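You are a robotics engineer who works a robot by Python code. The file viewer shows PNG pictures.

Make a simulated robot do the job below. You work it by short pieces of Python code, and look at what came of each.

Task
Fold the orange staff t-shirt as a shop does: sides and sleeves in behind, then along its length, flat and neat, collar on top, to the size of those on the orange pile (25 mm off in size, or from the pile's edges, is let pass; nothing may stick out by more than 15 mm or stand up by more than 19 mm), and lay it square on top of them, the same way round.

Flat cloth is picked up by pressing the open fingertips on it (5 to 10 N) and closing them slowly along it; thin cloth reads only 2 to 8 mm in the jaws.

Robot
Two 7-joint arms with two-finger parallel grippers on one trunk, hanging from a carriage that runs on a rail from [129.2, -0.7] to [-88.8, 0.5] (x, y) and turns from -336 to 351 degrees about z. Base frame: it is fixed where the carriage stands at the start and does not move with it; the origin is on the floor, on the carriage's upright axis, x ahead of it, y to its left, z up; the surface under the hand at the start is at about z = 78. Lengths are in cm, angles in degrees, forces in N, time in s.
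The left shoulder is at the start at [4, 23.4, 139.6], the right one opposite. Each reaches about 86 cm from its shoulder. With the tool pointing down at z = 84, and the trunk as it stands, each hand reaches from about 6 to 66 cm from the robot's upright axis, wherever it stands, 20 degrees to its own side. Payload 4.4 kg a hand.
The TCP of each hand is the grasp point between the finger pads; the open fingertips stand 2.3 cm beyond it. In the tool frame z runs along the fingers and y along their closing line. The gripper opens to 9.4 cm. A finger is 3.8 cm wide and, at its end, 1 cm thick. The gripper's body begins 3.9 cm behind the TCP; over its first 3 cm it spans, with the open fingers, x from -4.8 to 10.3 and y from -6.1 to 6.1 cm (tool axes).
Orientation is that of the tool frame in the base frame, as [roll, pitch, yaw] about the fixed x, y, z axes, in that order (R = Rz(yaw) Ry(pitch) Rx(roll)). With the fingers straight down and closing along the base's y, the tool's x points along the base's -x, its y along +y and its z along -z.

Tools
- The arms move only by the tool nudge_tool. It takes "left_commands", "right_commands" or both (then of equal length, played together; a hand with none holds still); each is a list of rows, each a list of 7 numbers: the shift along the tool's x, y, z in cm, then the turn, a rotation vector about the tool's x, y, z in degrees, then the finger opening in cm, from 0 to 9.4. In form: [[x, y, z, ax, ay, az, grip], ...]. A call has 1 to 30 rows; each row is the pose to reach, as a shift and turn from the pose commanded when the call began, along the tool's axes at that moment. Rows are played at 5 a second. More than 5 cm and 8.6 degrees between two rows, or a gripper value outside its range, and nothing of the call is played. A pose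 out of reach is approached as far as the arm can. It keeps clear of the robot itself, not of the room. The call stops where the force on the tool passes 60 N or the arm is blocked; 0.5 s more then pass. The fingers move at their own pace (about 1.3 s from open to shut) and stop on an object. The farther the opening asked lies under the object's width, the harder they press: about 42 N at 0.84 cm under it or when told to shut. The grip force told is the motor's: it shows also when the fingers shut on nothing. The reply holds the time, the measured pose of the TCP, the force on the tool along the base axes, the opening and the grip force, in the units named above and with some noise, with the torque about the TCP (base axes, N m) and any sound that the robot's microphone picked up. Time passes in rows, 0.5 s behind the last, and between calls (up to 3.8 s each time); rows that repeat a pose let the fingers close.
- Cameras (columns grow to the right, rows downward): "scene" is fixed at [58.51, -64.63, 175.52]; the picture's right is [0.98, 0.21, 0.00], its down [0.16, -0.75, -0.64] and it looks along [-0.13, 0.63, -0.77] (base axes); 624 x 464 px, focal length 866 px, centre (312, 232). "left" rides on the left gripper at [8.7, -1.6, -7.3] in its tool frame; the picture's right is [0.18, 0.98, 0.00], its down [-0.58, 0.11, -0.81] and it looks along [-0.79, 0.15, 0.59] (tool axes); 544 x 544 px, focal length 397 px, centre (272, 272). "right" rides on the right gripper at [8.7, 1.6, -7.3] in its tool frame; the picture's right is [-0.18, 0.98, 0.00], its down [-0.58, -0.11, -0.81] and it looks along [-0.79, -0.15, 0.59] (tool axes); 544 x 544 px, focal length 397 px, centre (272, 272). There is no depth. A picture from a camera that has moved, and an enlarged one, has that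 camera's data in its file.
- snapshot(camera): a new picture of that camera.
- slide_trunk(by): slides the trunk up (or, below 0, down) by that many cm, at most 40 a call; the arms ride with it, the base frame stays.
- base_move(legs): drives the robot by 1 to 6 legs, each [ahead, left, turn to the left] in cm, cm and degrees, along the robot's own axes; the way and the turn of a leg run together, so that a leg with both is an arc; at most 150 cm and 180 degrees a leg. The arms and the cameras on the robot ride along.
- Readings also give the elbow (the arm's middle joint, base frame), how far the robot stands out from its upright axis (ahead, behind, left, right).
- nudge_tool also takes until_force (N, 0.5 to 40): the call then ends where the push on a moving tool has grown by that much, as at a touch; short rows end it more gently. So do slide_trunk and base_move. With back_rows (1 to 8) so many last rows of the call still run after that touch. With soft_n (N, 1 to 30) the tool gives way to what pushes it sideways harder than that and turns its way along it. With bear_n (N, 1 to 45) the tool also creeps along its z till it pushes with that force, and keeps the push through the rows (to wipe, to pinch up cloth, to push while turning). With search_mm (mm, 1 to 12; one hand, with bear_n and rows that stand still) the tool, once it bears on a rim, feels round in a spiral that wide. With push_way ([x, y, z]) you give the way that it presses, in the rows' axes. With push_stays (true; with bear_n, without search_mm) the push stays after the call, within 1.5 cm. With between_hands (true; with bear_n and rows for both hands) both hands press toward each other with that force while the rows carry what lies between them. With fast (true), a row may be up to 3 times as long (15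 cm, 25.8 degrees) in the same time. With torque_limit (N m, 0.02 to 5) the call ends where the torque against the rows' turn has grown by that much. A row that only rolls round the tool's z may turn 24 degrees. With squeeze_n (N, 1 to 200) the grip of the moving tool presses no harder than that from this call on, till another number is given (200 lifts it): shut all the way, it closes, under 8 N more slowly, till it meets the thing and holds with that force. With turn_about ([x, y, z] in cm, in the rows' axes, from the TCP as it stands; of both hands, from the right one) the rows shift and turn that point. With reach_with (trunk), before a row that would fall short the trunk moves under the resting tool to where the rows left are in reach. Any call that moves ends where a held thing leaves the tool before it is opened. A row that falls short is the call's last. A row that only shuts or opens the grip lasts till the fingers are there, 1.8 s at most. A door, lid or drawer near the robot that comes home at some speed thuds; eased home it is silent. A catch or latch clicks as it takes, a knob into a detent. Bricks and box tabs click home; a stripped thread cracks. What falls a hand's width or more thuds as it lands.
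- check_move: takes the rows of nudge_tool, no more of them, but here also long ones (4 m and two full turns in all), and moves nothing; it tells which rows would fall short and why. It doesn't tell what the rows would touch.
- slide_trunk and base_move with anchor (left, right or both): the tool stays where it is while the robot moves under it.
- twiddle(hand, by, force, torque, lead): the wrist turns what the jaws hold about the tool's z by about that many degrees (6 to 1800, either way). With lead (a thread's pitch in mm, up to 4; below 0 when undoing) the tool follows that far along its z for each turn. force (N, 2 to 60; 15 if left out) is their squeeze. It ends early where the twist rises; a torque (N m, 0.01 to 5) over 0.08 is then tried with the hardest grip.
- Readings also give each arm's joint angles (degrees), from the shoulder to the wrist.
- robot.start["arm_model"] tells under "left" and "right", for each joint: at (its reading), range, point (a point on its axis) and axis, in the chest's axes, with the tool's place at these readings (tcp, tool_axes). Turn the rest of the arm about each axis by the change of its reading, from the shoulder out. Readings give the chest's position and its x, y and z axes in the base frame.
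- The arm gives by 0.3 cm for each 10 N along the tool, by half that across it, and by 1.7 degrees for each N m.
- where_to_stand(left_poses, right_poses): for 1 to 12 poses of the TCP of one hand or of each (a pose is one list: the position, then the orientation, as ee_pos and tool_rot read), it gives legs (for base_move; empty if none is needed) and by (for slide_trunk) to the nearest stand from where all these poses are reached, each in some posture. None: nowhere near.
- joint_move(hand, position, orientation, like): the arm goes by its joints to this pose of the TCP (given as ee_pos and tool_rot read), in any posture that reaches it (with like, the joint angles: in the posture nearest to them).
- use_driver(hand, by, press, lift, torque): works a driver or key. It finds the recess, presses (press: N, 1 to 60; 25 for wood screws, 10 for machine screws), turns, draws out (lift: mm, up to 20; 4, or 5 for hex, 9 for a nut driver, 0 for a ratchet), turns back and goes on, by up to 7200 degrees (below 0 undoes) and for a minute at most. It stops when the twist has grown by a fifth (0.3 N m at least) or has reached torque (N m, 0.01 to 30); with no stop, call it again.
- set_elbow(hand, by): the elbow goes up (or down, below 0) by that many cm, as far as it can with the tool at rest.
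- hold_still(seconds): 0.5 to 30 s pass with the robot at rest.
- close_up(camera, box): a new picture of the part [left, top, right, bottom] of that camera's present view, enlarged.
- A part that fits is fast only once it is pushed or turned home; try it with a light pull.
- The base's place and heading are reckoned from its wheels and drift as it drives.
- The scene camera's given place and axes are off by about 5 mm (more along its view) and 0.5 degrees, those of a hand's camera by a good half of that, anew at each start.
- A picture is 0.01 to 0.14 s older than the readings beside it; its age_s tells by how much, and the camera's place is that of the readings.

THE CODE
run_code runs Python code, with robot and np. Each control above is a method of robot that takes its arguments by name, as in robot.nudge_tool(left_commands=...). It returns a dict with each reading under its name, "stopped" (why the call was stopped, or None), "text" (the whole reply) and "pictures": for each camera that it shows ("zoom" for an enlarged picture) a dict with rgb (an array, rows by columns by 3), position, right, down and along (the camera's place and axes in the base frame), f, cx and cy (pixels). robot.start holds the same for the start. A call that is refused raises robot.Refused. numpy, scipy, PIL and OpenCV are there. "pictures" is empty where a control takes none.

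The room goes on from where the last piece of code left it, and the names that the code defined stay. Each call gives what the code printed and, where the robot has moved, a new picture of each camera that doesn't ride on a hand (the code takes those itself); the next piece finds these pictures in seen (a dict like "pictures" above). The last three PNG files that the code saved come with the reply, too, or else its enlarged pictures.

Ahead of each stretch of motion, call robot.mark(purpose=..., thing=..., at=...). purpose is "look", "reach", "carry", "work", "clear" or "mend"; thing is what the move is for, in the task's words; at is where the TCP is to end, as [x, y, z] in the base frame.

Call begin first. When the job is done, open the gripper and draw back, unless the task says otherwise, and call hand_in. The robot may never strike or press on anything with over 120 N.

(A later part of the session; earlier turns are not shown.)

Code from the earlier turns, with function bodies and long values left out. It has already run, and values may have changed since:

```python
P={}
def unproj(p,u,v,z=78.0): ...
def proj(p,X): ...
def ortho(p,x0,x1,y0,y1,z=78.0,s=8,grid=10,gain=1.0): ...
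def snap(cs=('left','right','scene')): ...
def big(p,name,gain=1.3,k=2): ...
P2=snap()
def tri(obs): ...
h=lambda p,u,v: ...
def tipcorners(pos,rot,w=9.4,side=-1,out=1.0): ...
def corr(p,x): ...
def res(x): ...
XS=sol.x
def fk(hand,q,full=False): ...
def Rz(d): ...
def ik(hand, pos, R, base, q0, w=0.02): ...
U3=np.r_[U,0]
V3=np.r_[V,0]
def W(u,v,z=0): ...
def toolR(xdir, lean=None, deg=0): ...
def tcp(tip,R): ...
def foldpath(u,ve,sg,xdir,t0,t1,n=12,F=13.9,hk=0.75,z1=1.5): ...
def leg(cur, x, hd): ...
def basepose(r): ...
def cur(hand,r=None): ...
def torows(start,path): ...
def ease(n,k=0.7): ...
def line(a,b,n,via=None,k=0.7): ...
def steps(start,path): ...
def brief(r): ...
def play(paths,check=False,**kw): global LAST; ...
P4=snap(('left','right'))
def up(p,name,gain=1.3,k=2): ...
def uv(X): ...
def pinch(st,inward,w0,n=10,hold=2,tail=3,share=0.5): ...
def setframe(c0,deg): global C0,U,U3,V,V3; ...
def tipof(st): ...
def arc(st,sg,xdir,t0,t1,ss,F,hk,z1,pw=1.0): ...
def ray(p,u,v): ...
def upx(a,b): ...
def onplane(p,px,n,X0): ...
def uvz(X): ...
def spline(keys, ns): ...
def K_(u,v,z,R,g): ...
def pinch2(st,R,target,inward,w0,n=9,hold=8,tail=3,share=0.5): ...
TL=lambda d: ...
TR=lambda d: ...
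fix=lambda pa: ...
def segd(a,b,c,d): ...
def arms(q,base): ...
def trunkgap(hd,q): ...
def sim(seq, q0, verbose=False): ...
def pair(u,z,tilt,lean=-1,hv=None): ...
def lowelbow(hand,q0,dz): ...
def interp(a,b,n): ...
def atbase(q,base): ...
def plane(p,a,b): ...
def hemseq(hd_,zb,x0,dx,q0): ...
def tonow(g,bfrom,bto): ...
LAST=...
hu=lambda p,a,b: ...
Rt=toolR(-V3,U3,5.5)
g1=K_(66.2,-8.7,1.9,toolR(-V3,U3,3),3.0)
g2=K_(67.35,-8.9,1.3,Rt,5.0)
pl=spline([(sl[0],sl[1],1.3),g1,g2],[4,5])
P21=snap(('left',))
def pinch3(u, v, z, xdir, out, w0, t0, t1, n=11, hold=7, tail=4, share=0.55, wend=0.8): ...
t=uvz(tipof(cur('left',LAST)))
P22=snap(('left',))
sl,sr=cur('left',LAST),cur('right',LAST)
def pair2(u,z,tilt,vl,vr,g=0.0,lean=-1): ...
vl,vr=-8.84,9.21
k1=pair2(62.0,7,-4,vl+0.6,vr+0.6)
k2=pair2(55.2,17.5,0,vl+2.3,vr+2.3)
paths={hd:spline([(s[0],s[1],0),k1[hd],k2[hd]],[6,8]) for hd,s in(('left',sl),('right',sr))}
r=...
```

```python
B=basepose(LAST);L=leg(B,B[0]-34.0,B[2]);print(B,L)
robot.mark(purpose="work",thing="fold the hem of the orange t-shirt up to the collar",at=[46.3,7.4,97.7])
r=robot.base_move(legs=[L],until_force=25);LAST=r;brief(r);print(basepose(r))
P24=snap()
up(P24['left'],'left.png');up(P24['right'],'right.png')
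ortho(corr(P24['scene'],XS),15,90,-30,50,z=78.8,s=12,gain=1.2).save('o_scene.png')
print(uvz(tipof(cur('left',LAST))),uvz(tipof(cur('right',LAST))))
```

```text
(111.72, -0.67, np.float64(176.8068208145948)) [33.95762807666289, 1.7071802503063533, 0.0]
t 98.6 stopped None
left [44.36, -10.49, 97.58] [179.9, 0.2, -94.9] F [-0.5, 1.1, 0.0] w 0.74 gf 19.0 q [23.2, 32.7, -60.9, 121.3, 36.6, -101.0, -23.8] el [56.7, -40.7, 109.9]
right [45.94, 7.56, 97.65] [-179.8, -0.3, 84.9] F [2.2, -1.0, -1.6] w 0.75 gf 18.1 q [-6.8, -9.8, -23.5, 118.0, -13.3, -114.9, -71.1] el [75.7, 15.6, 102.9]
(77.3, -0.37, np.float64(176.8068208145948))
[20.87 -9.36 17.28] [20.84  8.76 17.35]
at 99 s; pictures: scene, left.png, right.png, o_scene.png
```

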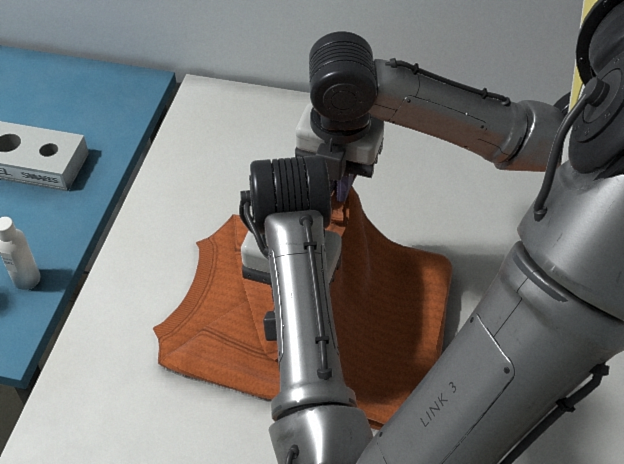

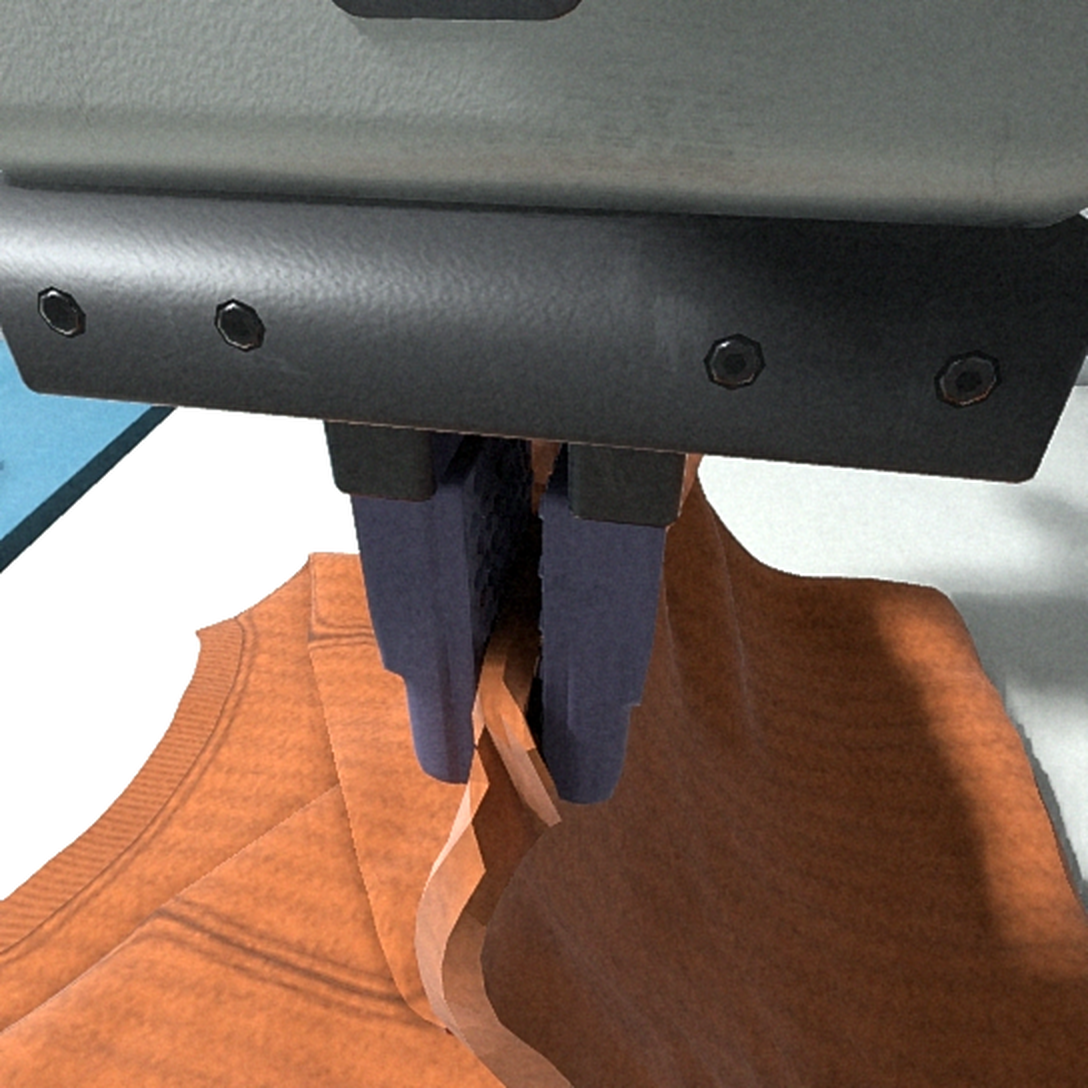

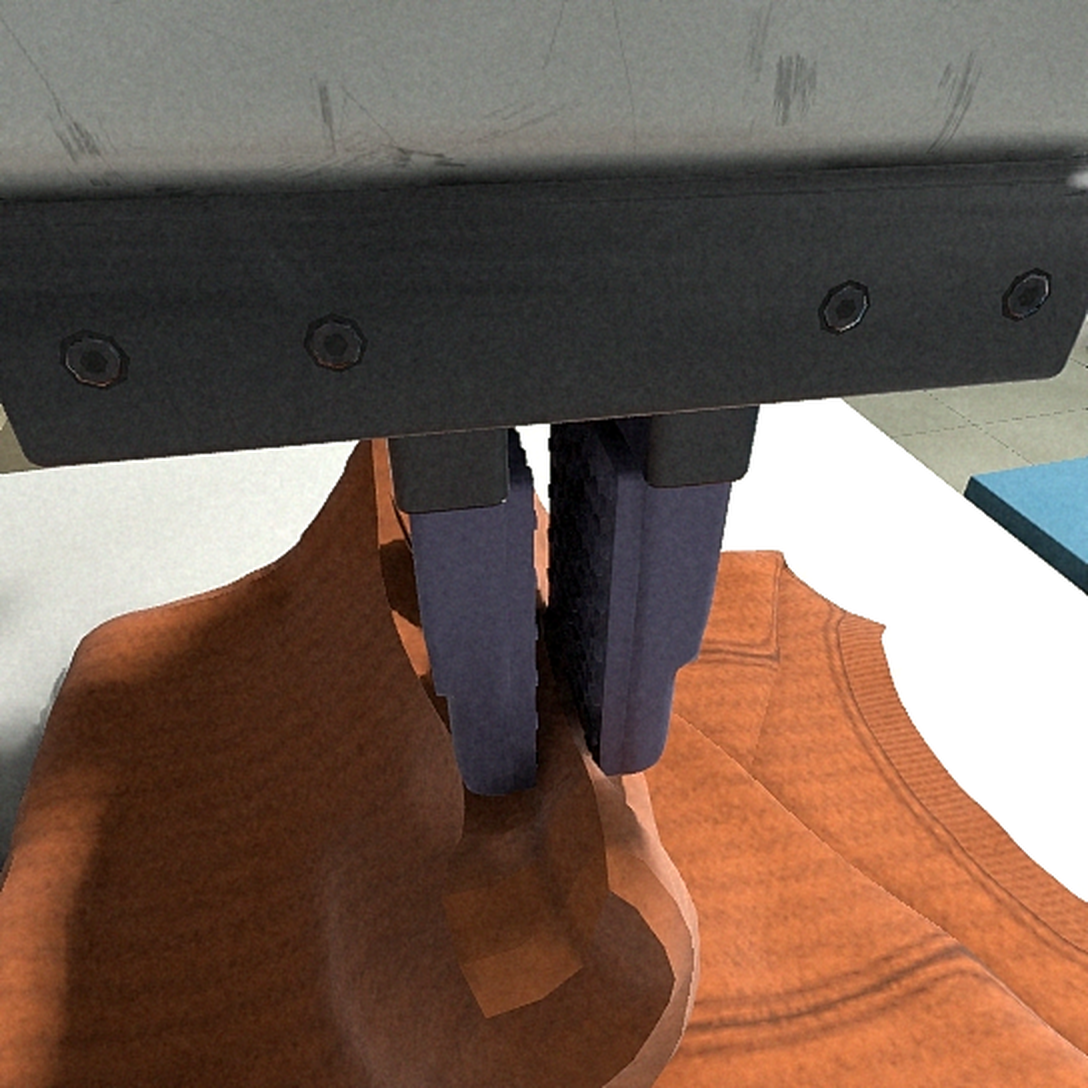

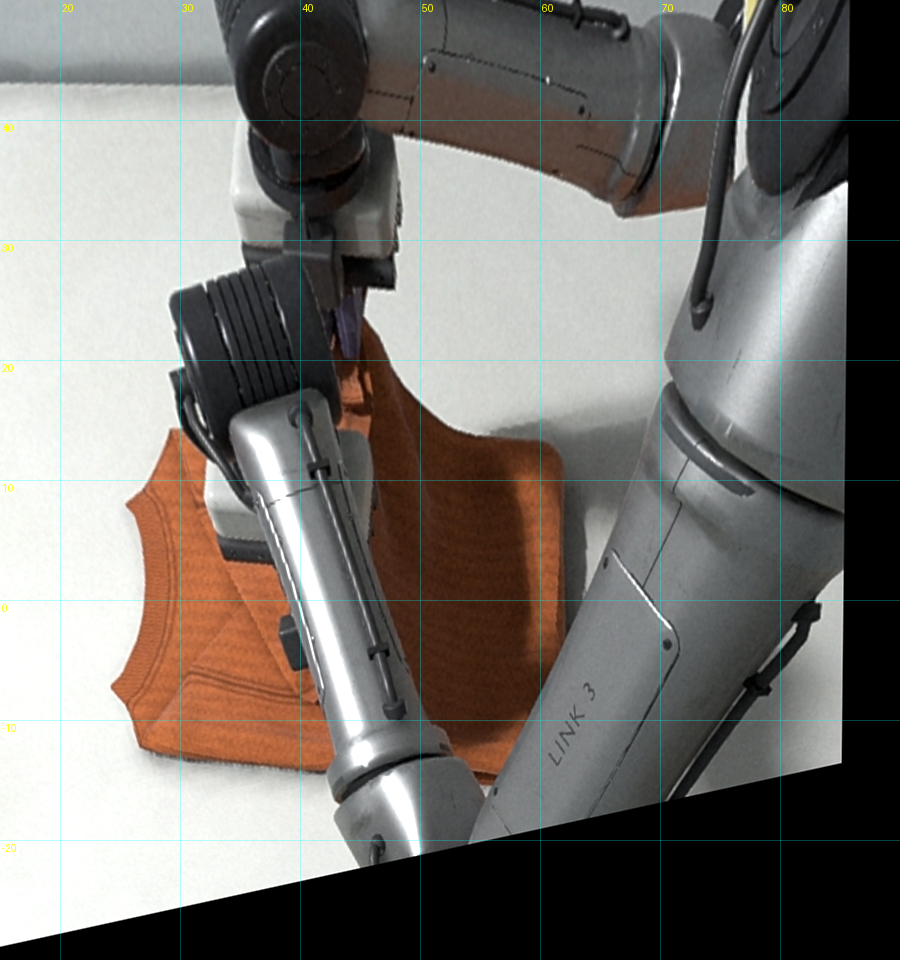

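```python
pl_,pr_=P24['left'],P24['right']
for nm,p,a,z in[('tip+',pl_,(197,631),78.3),('shoulder+',pl_,(310,553),78.9),('tip-',pr_,(886,625),78.3),('shoulder-',pr_,(780,551),78.9),
                ('fold L',pl_,(975,650),79.4),('fold L',pl_,(1030,780),79.4),('fold L',pl_,(1085,930),79.4),('fold R',pr_,(75,660),79.4),('fold R',pr_,(35,780),79.4),('fold R',pr_,(2,890),79.4),
                ('side+',pl_,(900,583),79.8),('side-',pr_,(130,612),79.8),('dip',pl_,(90,830),78.3),('dip',pr_,(965,820),78.3)]:
    print(nm,uv(unproj(p,*upx(*a),z)))
sl,sr=cur('left',LAST),cur('right',LAST)
vl,vr=-8.85,9.2
ks=[pair2(14.6,11.5,10,vl,vr),pair2(9.3,5.3,26,vl,vr)]
paths={hd:spline([(s[0],s[1],0)]+[k[hd] for k in ks],[7,7]) for hd,s in(('left',sl),('right',sr))}
r=play(paths,check=True)
ks2=ks+[pair2(7.8,3.2,32,vl,vr),pair2(0,3.0,0,vl,vr)]
r=play({hd:spline([(s[0],s[1],0)]+[k[hd] for k in ks2],[7,7,4,8]) for hd,s in(('left',sl),('right',sr))},check=True)
```

```text
tip+ [0.27 7.33]
shoulder+ [ 3.5  13.67]
tip- [ 0.1  -8.38]
shoulder- [  3.19 -14.35]
fold L [37.03 11.61]
fold L [37.34  4.35]
fold L [37.34 -1.65]
fold R [ 38.31 -11.67]
fold R [38.01 -5.03]
fold R [37.67 -0.42]
side+ [34.3  15.57]
side- [ 36.4  -14.17]
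dip [ 2.24 -3.68]
dip [2.94 2.41]
left steps (np.float64(1.68), np.float64(3.05))
right steps (np.float64(1.69), np.float64(3.05))
every row is in reach
left steps (np.float64(1.68), np.float64(5.88))
right steps (np.float64(1.69), np.float64(5.88))
every row is in reach
at 99 s; pictures: scene
```

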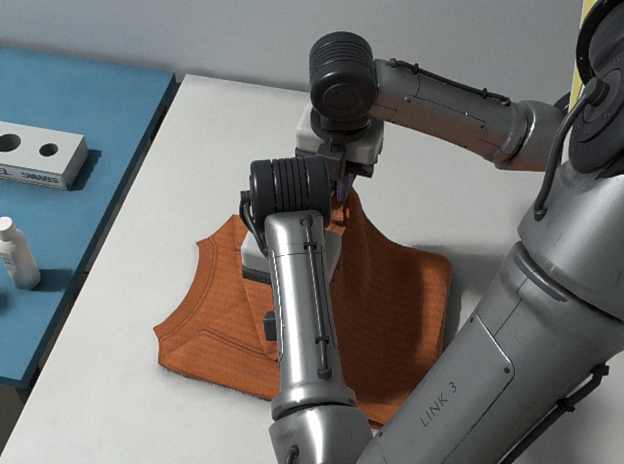

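```python
vl,vr=-9.35,8.75
ks=[pair2(15.4,14.0,8,vl,vr),pair2(9.4,5.8,27,vl,vr)]
paths={hd:spline([(s[0],s[1],0)]+[k[hd] for k in ks],[7,9]) for hd,s in(('left',sl),('right',sr))}
r=play(paths,check=True)
if 'every row' in r['text']:
    robot.mark(purpose="work",thing="fold the hem of the orange t-shirt up to the collar",at=[float(a) for a in ks[-1]['right'][0].round(1)])
    r=play(paths)
    P25=snap()
    up(P25['left'],'left.png',1.1);up(P25['right'],'right.png',1.1)
    ortho(corr(P25['scene'],XS),15,75,-25,25,z=79.2,s=18,gain=1.2,grid=5).save('o_scene.png')
    print(uvz(tipof(cur('left',LAST))),uvz(tipof(cur('right',LAST))))
```

```text
left steps (np.float64(1.6), np.float64(2.85))
right steps (np.float64(1.6), np.float64(2.85))
right hand would fall short: row 4, 5, 6, 7, 8, 9, 10, 11, 12, 13, 14, 15, 16 (row 4: the arm would meet the robot's body; short by 1.4 cm and 2.0 degrees; another posture of the arm reaches the last pose; with reach_with the robot looks for a place from which the rows are in reach)
at 99 s; pictures: scene
```

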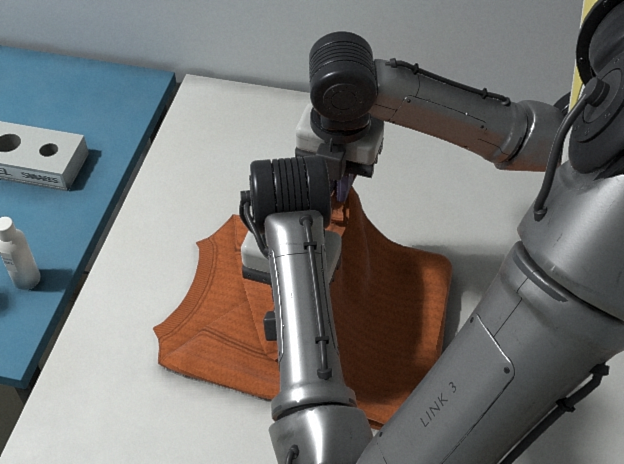

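```python
for k0 in[(15.4,14.0,0),(15.3,13.5,2),(15.0,12.8,5)]:
    ks=[pair2(*k0,vl,vr),pair2(9.4,5.8,27,vl,vr)]
    paths={hd:spline([(s[0],s[1],0)]+[k[hd] for k in ks],[7,9]) for hd,s in(('left',sl),('right',sr))}
    r=play(paths,check=True)
    if 'every row' in r['text']: break
print(k0)
if 'every row' in r['text']:
    robot.mark(purpose="work",thing="fold the hem of the orange t-shirt up to the collar",at=[float(a) for a in ks[-1]['right'][0].round(1)])
    r=play(paths)
    P25=snap()
    up(P25['left'],'left.png',1.1);up(P25['right'],'right.png',1.1)
    ortho(corr(P25['scene'],XS),15,75,-25,25,z=79.2,s=18,gain=1.2,grid=5).save('o_scene.png')
    print(uvz(tipof(cur('left',LAST))),uvz(tipof(cur('right',LAST))))
```

```text
left steps (np.float64(1.64), np.float64(4.47))
right steps (np.float64(1.64), np.float64(4.47))
every row is in reach
(15.4, 14.0, 0)
left steps (np.float64(1.64), np.float64(4.47))
right steps (np.float64(1.64), np.float64(4.47))
t 102.5 stopped None
left [31.89, -9.39, 85.85] [-153.0, -0.1, -94.9] F [-2.2, -1.2, 0.6] w 0.69 gf 16.8 q [36.5, 13.7, -59.4, 61.5, 55.3, -97.0, -52.8] el [48.41, -28.5, 110.8]
right [33.51, 8.6, 85.88] [153.0, 0.2, 84.9] F [3.4, -1.1, -0.7] w 0.7 gf 15.9 q [22.7, -9.7, -14.1, 59.5, 5.9, -109.3, -70.0] el [57.2, 17.1, 106.9]
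["left joints allow a turn about the tool's z of: [120.0, -250.0]", "right joints allow a turn about the tool's z of: [20.0, -120.0]"]
[ 9.4  -9.38  5.8 ] [9.42 8.67 5.83]
at 103 s; pictures: scene, left.png, right.png, o_scene.png
```

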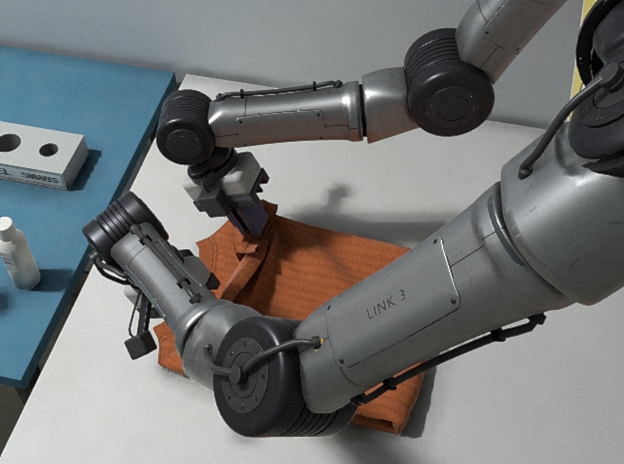

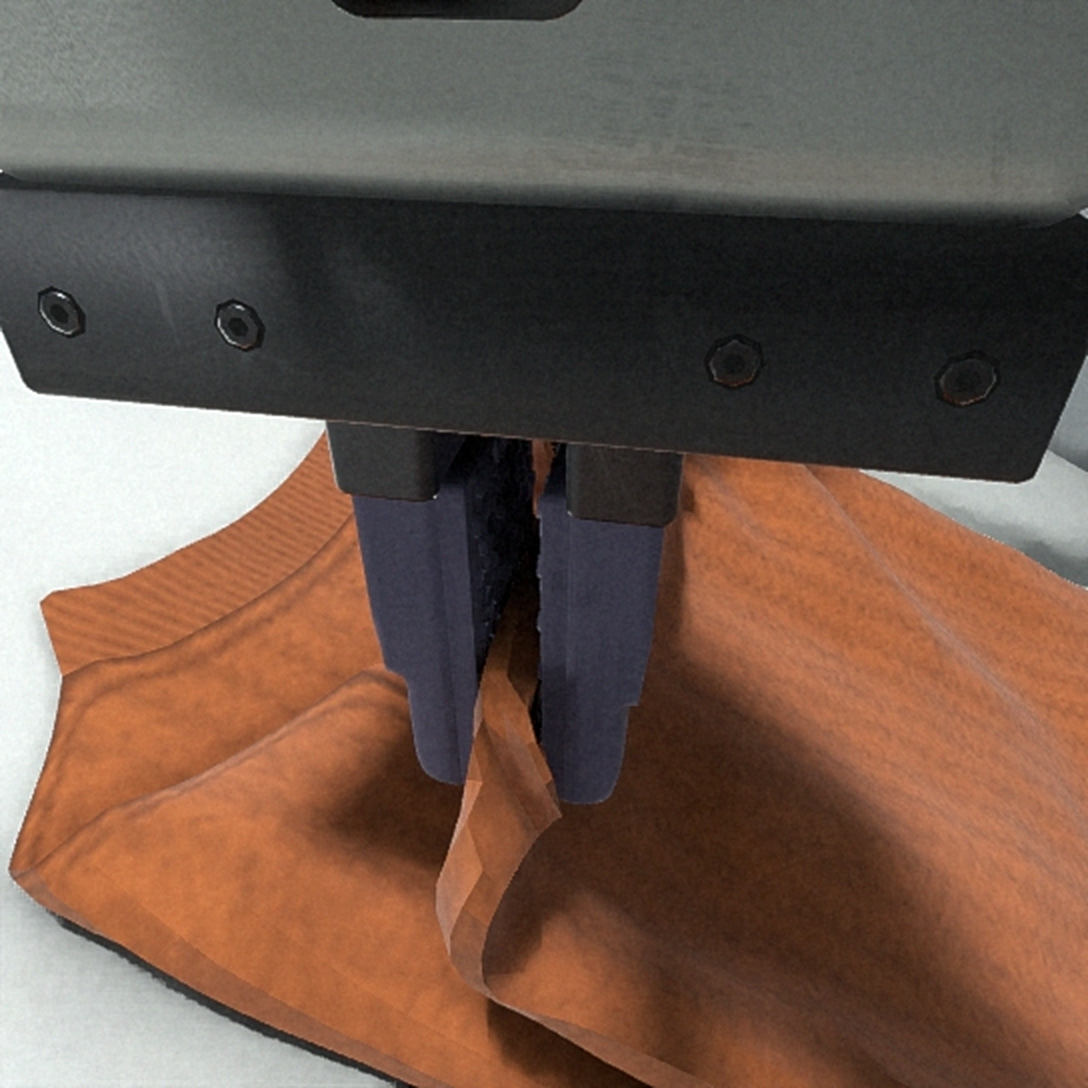

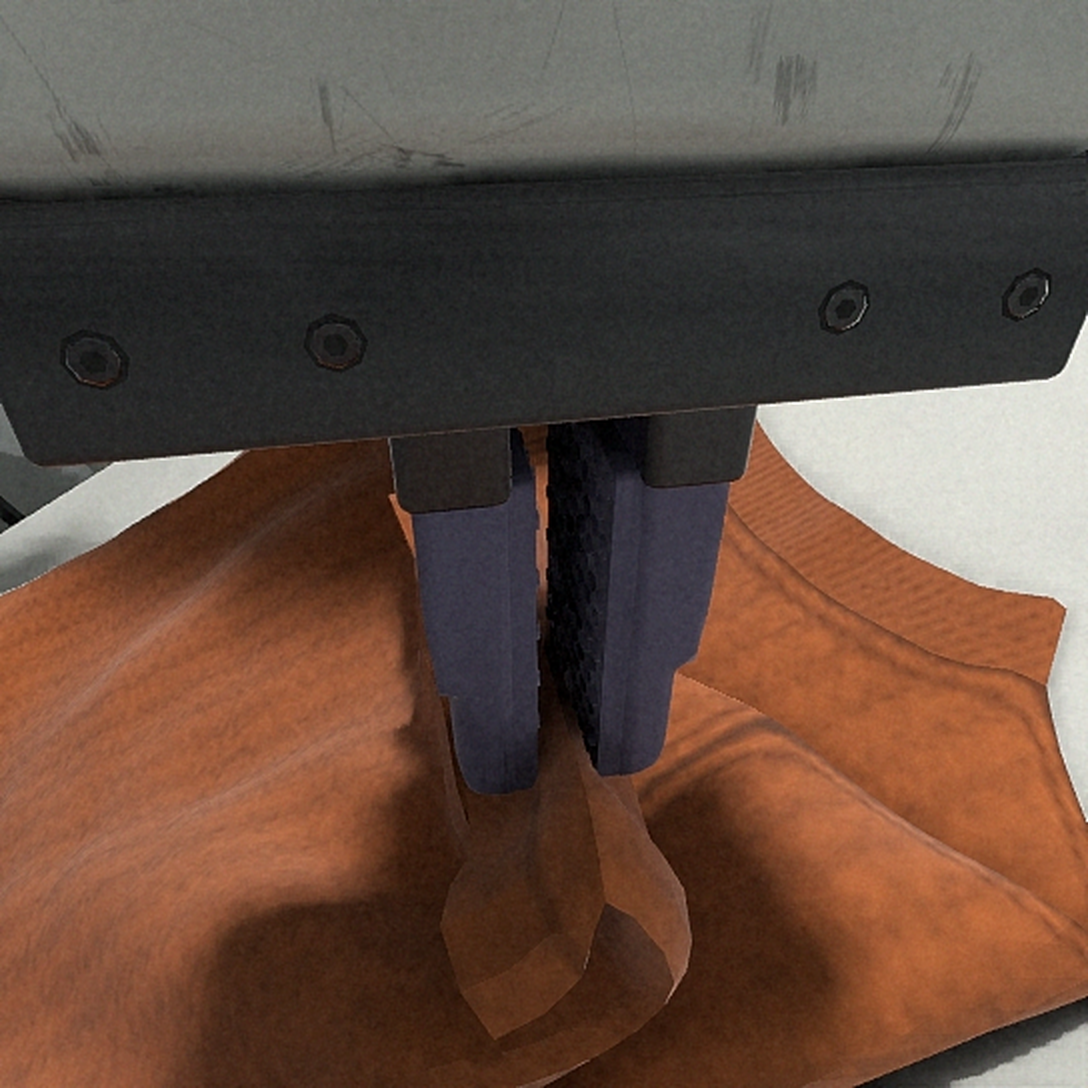

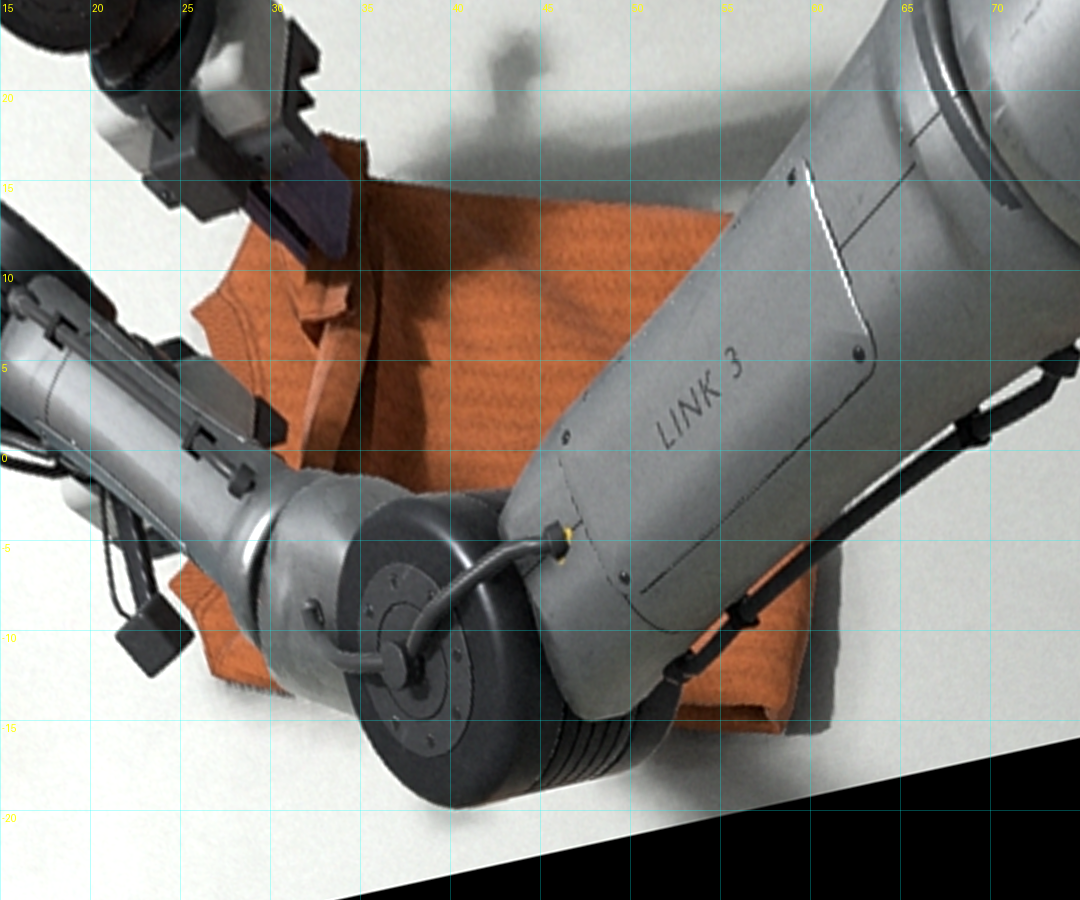

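```python
sl,sr=cur('left',LAST),cur('right',LAST)
ks=[pair2(7.4,3.0,33,vl,vr,0),pair2(7.1,3.6,27,vl,vr,2.8),pair2(7.6,3.3,8,vl,vr,5.6)]
paths={hd:fix(spline([(s[0],s[1],0)]+[k[hd] for k in ks],[6,4,5])) for hd,s in(('left',sl),('right',sr))}
r=play(paths,check=True)
if 'every row' in r['text']:
    robot.mark(purpose="work",thing="lay the hem of the orange t-shirt down behind the collar",at=[float(a) for a in ks[-1]['right'][0].round(1)])
    r=play(paths)
    P26=snap()
    up(P26['left'],'left.png',1.1);up(P26['right'],'right.png',1.1)
    ortho(corr(P26['scene'],XS),15,75,-25,25,z=79.2,s=18,gain=1.2,grid=5).save('o_scene.png')
```

```text
left steps (np.float64(0.88), np.float64(5.12))
right steps (np.float64(0.89), np.float64(5.12))
every row is in reach
left steps (np.float64(0.88), np.float64(5.12))
right steps (np.float64(0.89), np.float64(5.12))
t 107.0 stopped None
left [30.87, -9.27, 83.6] [-172.3, 0.1, -95.3] F [-0.3, -0.5, 0.9] w 5.69 gf 0.1 q [32.5, 17.7, -61.6, 71.0, 43.1, -82.2, -47.6] el [50.7, -31.2, 109.6]
right [32.44, 8.78, 83.57] [172.2, -0.3, 84.7] F [2.5, -0.1, -0.4] w 5.69 gf 0.0 q [16.2, -7.4, -18.3, 68.5, 1.0, -93.5, -68.1] el [61.2, 18.2, 104.9]
["left joints allow a turn about the tool's z of: [130.0, -240.0]", "right joints allow a turn about the tool's z of: [10.0, -130.0]"]
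at 107 s; pictures: scene, left.png, right.png, o_scene.png
```

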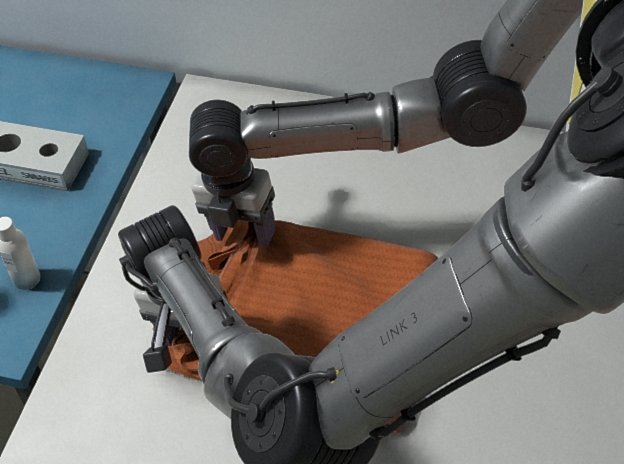

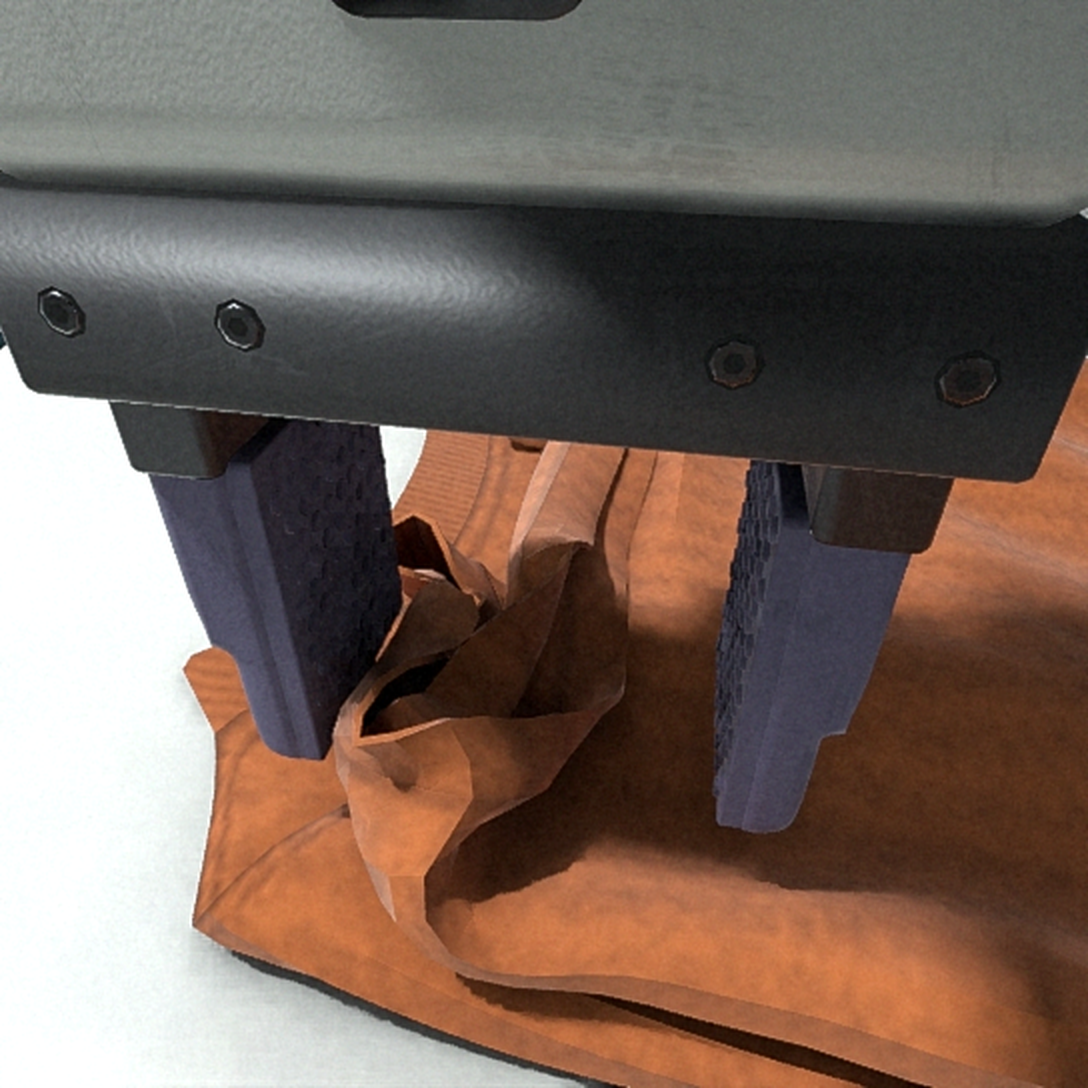

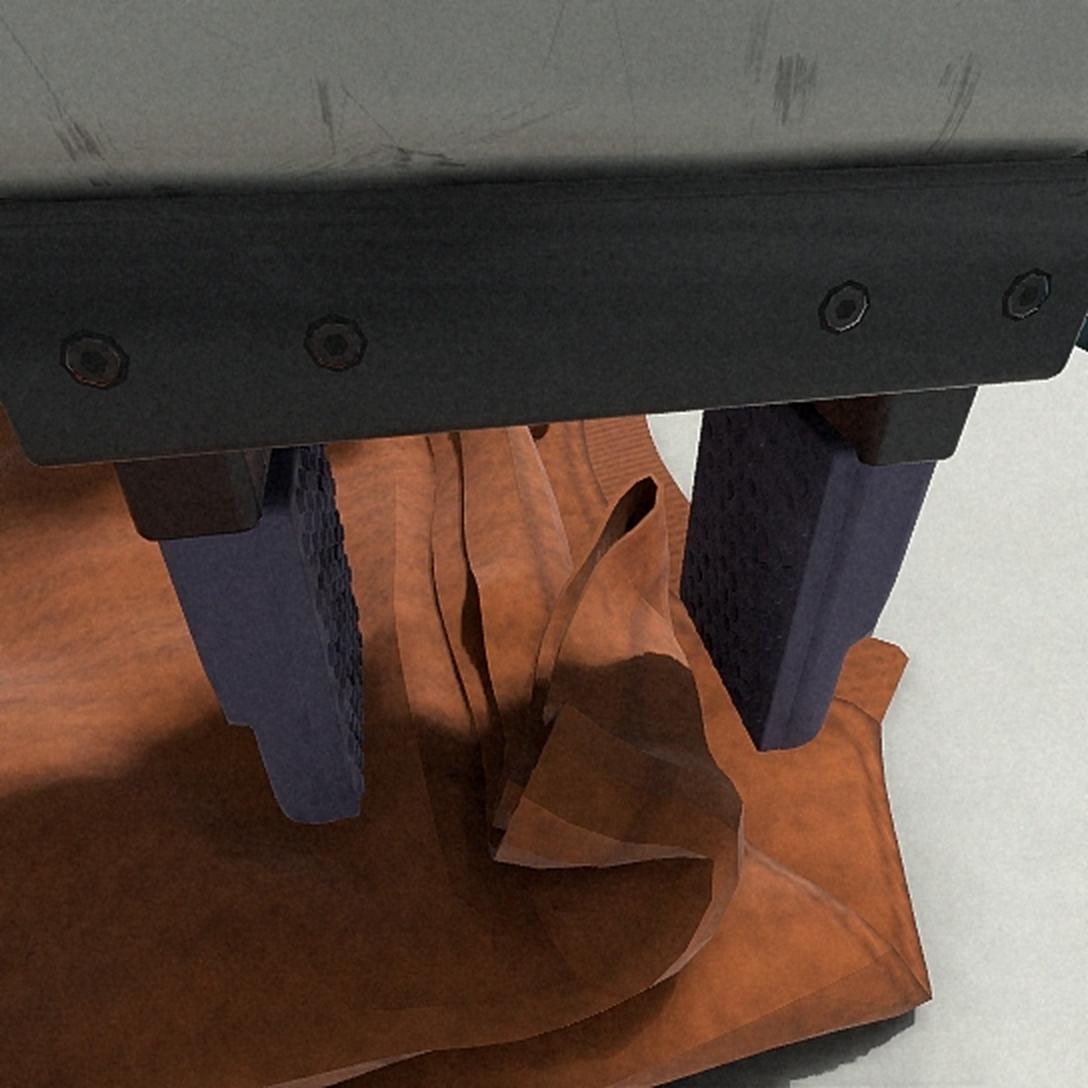

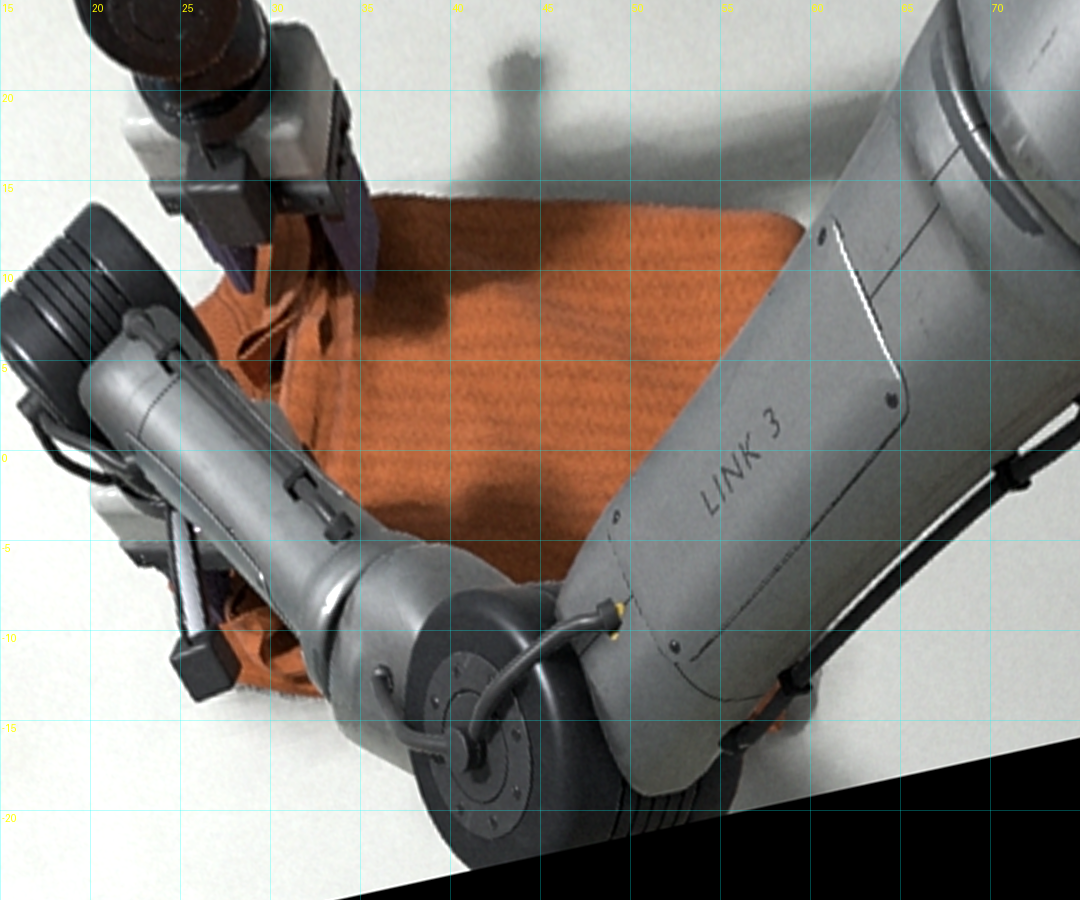

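```python
sl,sr=cur('left',LAST),cur('right',LAST)
ks=[pair2(8.0,2.15,0,vl,vr,5.7),pair2(3.0,1.85,0,vl,vr,5.7),pair2(-1.2,1.6,0,vl,vr,5.7),pair2(-0.6,4.6,0,vl,vr,5.7)]
paths={hd:spline([s]+[k[hd] for k in ks],[4,7,6,4]) for hd,s in(('left',sl),('right',sr))}
r=play(paths,check=True)
if 'every row' in r['text']:
    robot.mark(purpose="work",thing="smooth the hem of the orange t-shirt flat",at=[float(a) for a in ks[-1]['right'][0].round(1)])
    r=play(paths)
    P27=snap()
    up(P27['left'],'left.png',1.1);up(P27['right'],'right.png',1.1)
    ortho(corr(P27['scene'],XS),15,75,-25,25,z=79.2,s=18,gain=1.2,grid=5).save('o_scene.png')
```

```text
left steps (np.float64(1.05), np.float64(2.65))
right steps (np.float64(1.05), np.float64(2.68))
every row is in reach
left steps (np.float64(1.05), np.float64(2.65))
right steps (np.float64(1.05), np.float64(2.68))
t 111.9 stopped None
left [22.91, -8.56, 84.87] [-179.5, 0.0, -95.2] F [-1.3, -1.1, -1.4] w 5.69 gf 0.0 q [39.1, 12.4, -60.1, 57.9, 41.0, -75.3, -53.5] el [47.1, -27.6, 111.8]
right [24.51, 9.49, 84.93] [180.0, 0.2, 85.2] F [2.5, -1.4, -1.1] w 5.69 gf 0.0 q [26.3, -7.5, -18.3, 56.5, 1.8, -83.7, -68.9] el [55.3, 18.4, 107.8]
["left joints allow a turn about the tool's z of: [130.0, -250.0]", "right joints allow a turn about the tool's z of: [40.0, -120.0]"]
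at 112 s; pictures: scene, left.png, right.png, o_scene.png
```

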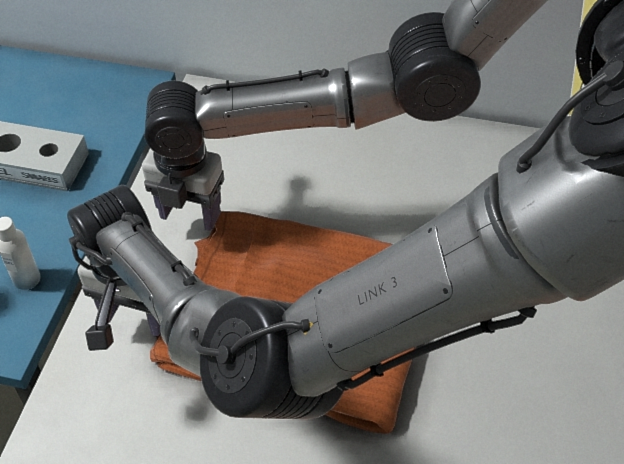

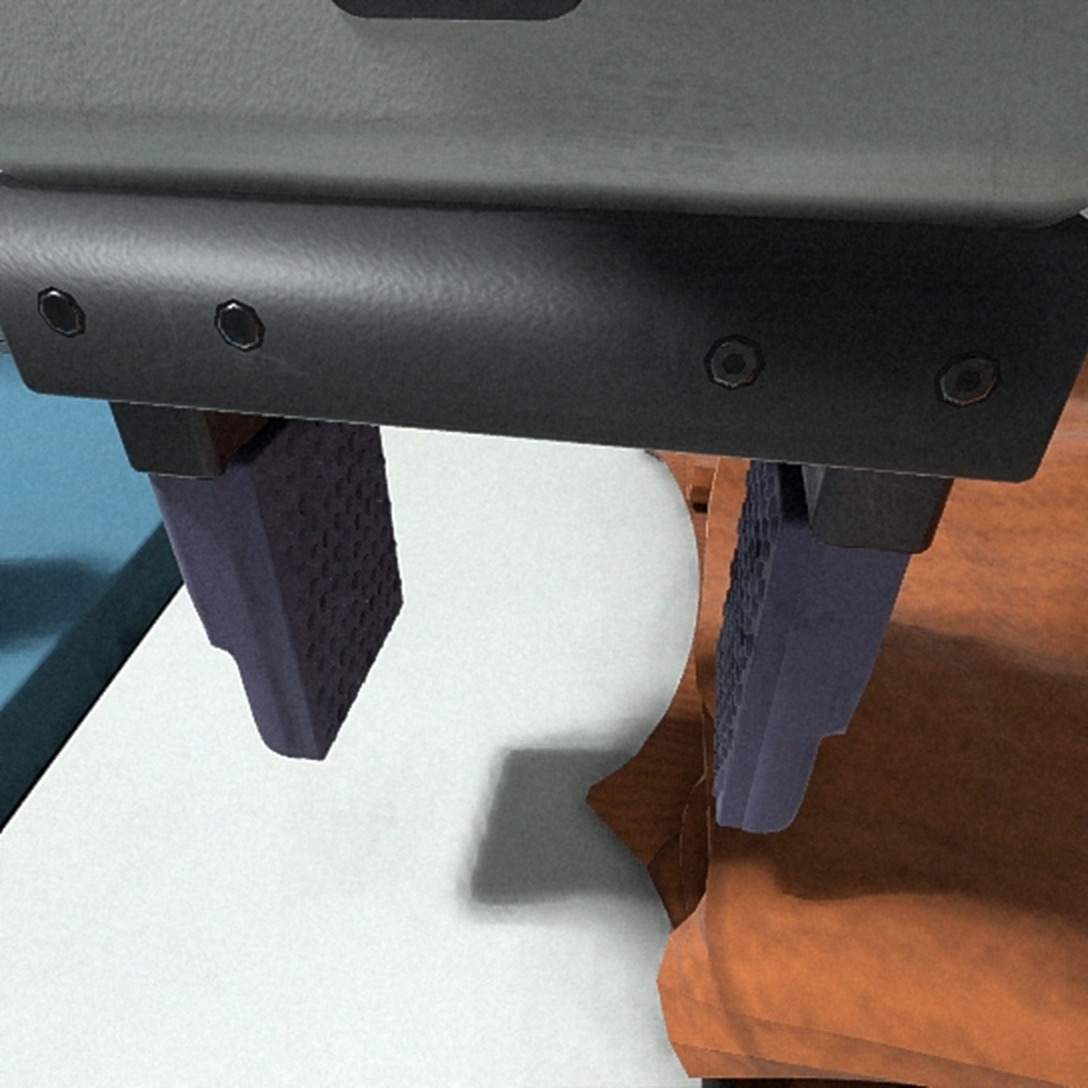

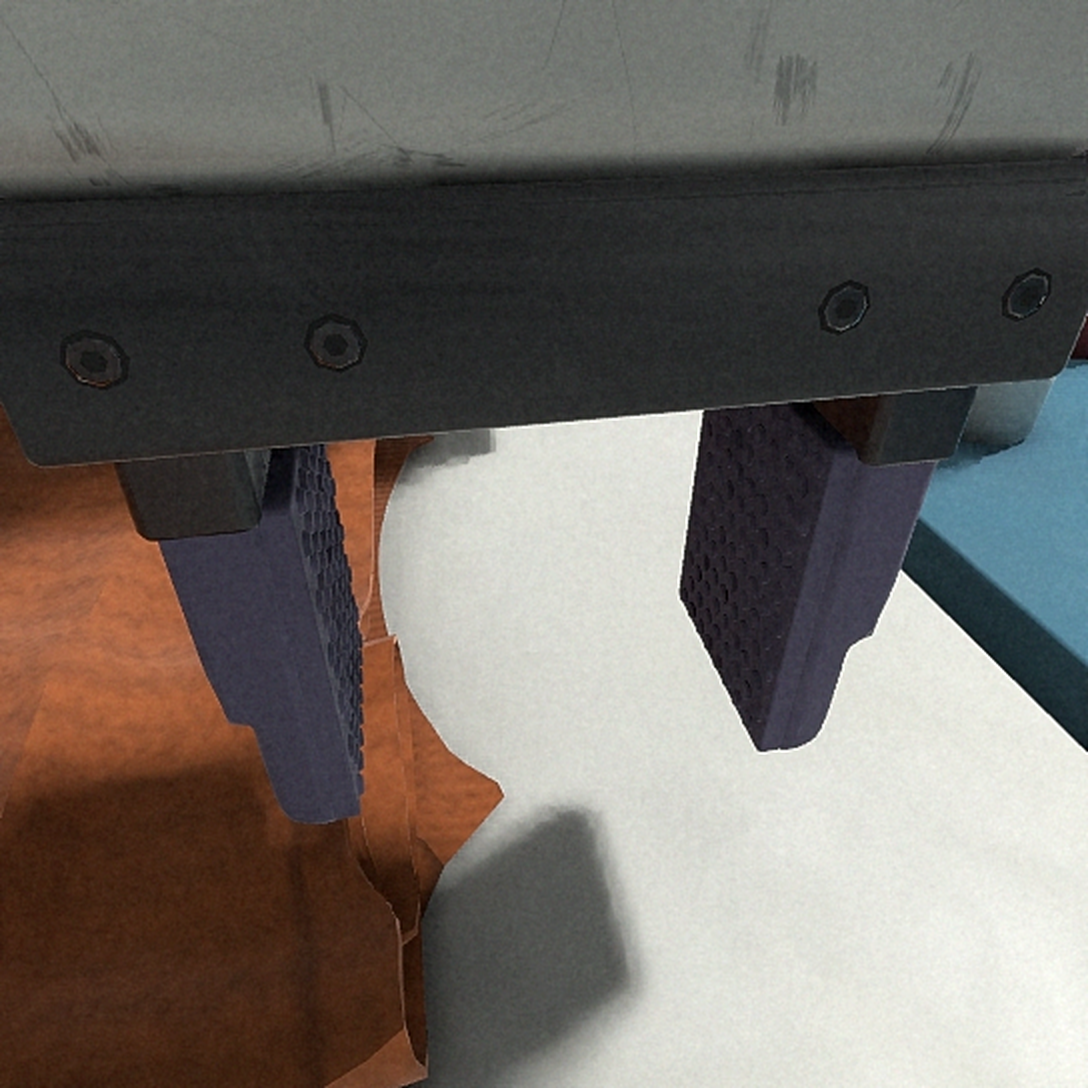

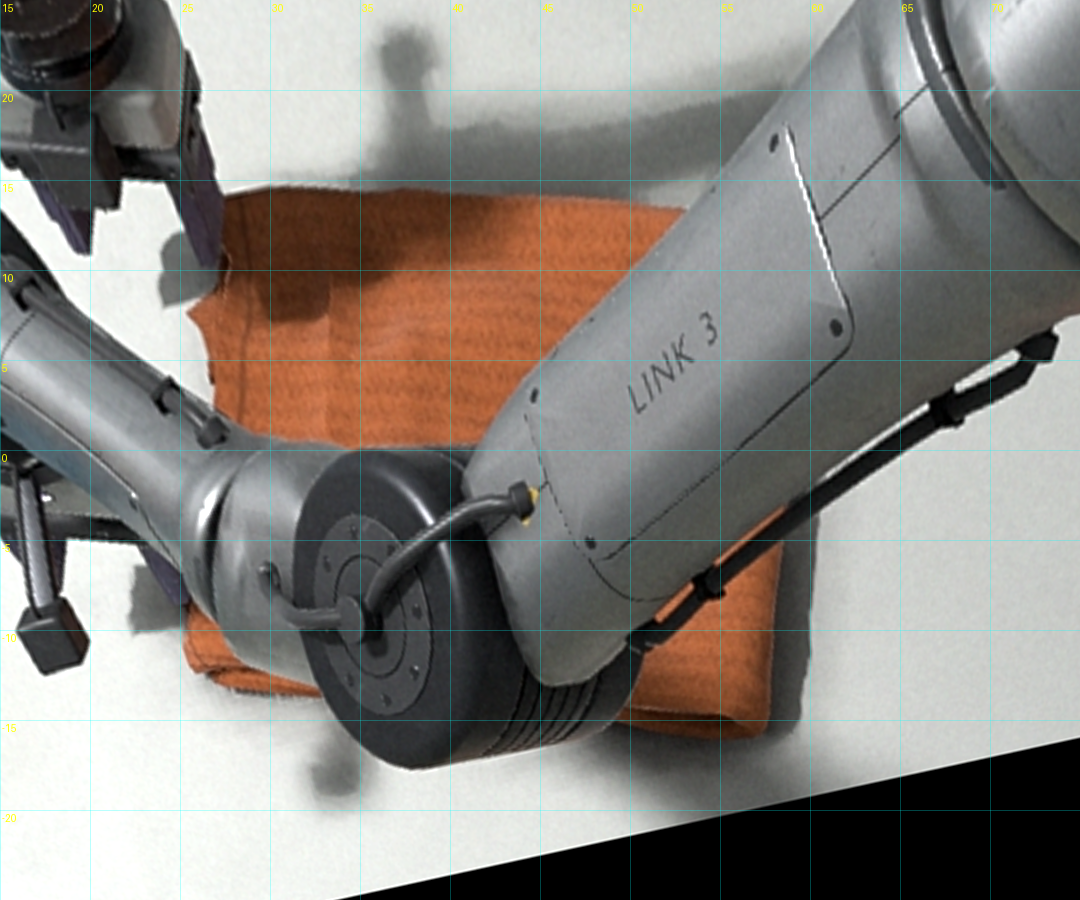

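```python
pl_,pr_=P27['left'],P27['right']
for nm,p,a,z in[('tip-',pl_,(587,795),78.3),('neck-',pl_,(648,866),78.3),('hem- at grip',pl_,(706,880),79.8),('hem- corner',pl_,(660,985),79.8),('hem- corner2',pl_,(685,1075),79.5),('dip',pl_,(698,600),78.3),
                ('tip+',pr_,(503,795),78.3),('neck+',pr_,(444,868),78.3),('sh+',pr_,(422,950),78.3),('hem+ at grip',pr_,(362,860),79.8),('hem+',pr_,(402,950),79.8),('hem+ corner',pr_,(425,1075),79.5),('flap+',pr_,(397,640),79.2)]:
    print(nm,uv(unproj(p,*upx(*a),z)))
print('wall/floor',[unproj(P4['right'],a/2,b/2,0).round(0) for a,b in[(520,555),(687,410)]],'baseboard top',[onplane(P4['right'],(a/2,b/2),np.array([1.,0,0]),unproj(P4['right'],687/2,410/2,0)).round(0) for a,b in[(555,592),(690,462)]])
print('table end',[unproj(P2['left'],a/2,b/2,78).round(1) for a,b in[(640,654),(805,637)]])
print('wall/floor P',[unproj(P['right'],a/2,b/2,0).round(0) for a,b in[(0,483),(85,472)]])
```

```text
tip- [ 0.08 -7.97]
neck- [ 1.44 -9.34]
hem- at grip [  2.36 -10.37]
hem- corner [  1.71 -12.2 ]
hem- corner2 [  2.16 -13.22]
dip [ 2.17 -1.27]
tip+ [-0.16  7.25]
neck+ [1.18 8.69]
sh+ [ 1.68 10.18]
hem+ at grip [2.52 9.23]
hem+ [ 1.9  10.91]
hem+ corner [ 1.67 12.6 ]
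flap+ [1.78 3.11]
wall/floor [array([159., -18.,   0.]), array([162.,  32.,   0.])] baseboard top [array([162., -18.,  10.]), array([162.,  22.,  10.])]
table end [array([157.2,  -8.2,  78. ]), array([157.7,   8.4,  78. ])]
wall/floor P [array([ 140., -151.,    0.]), array([ 140., -131.,    0.])]
at 112 s; pictures: none, as the robot has not moved
```

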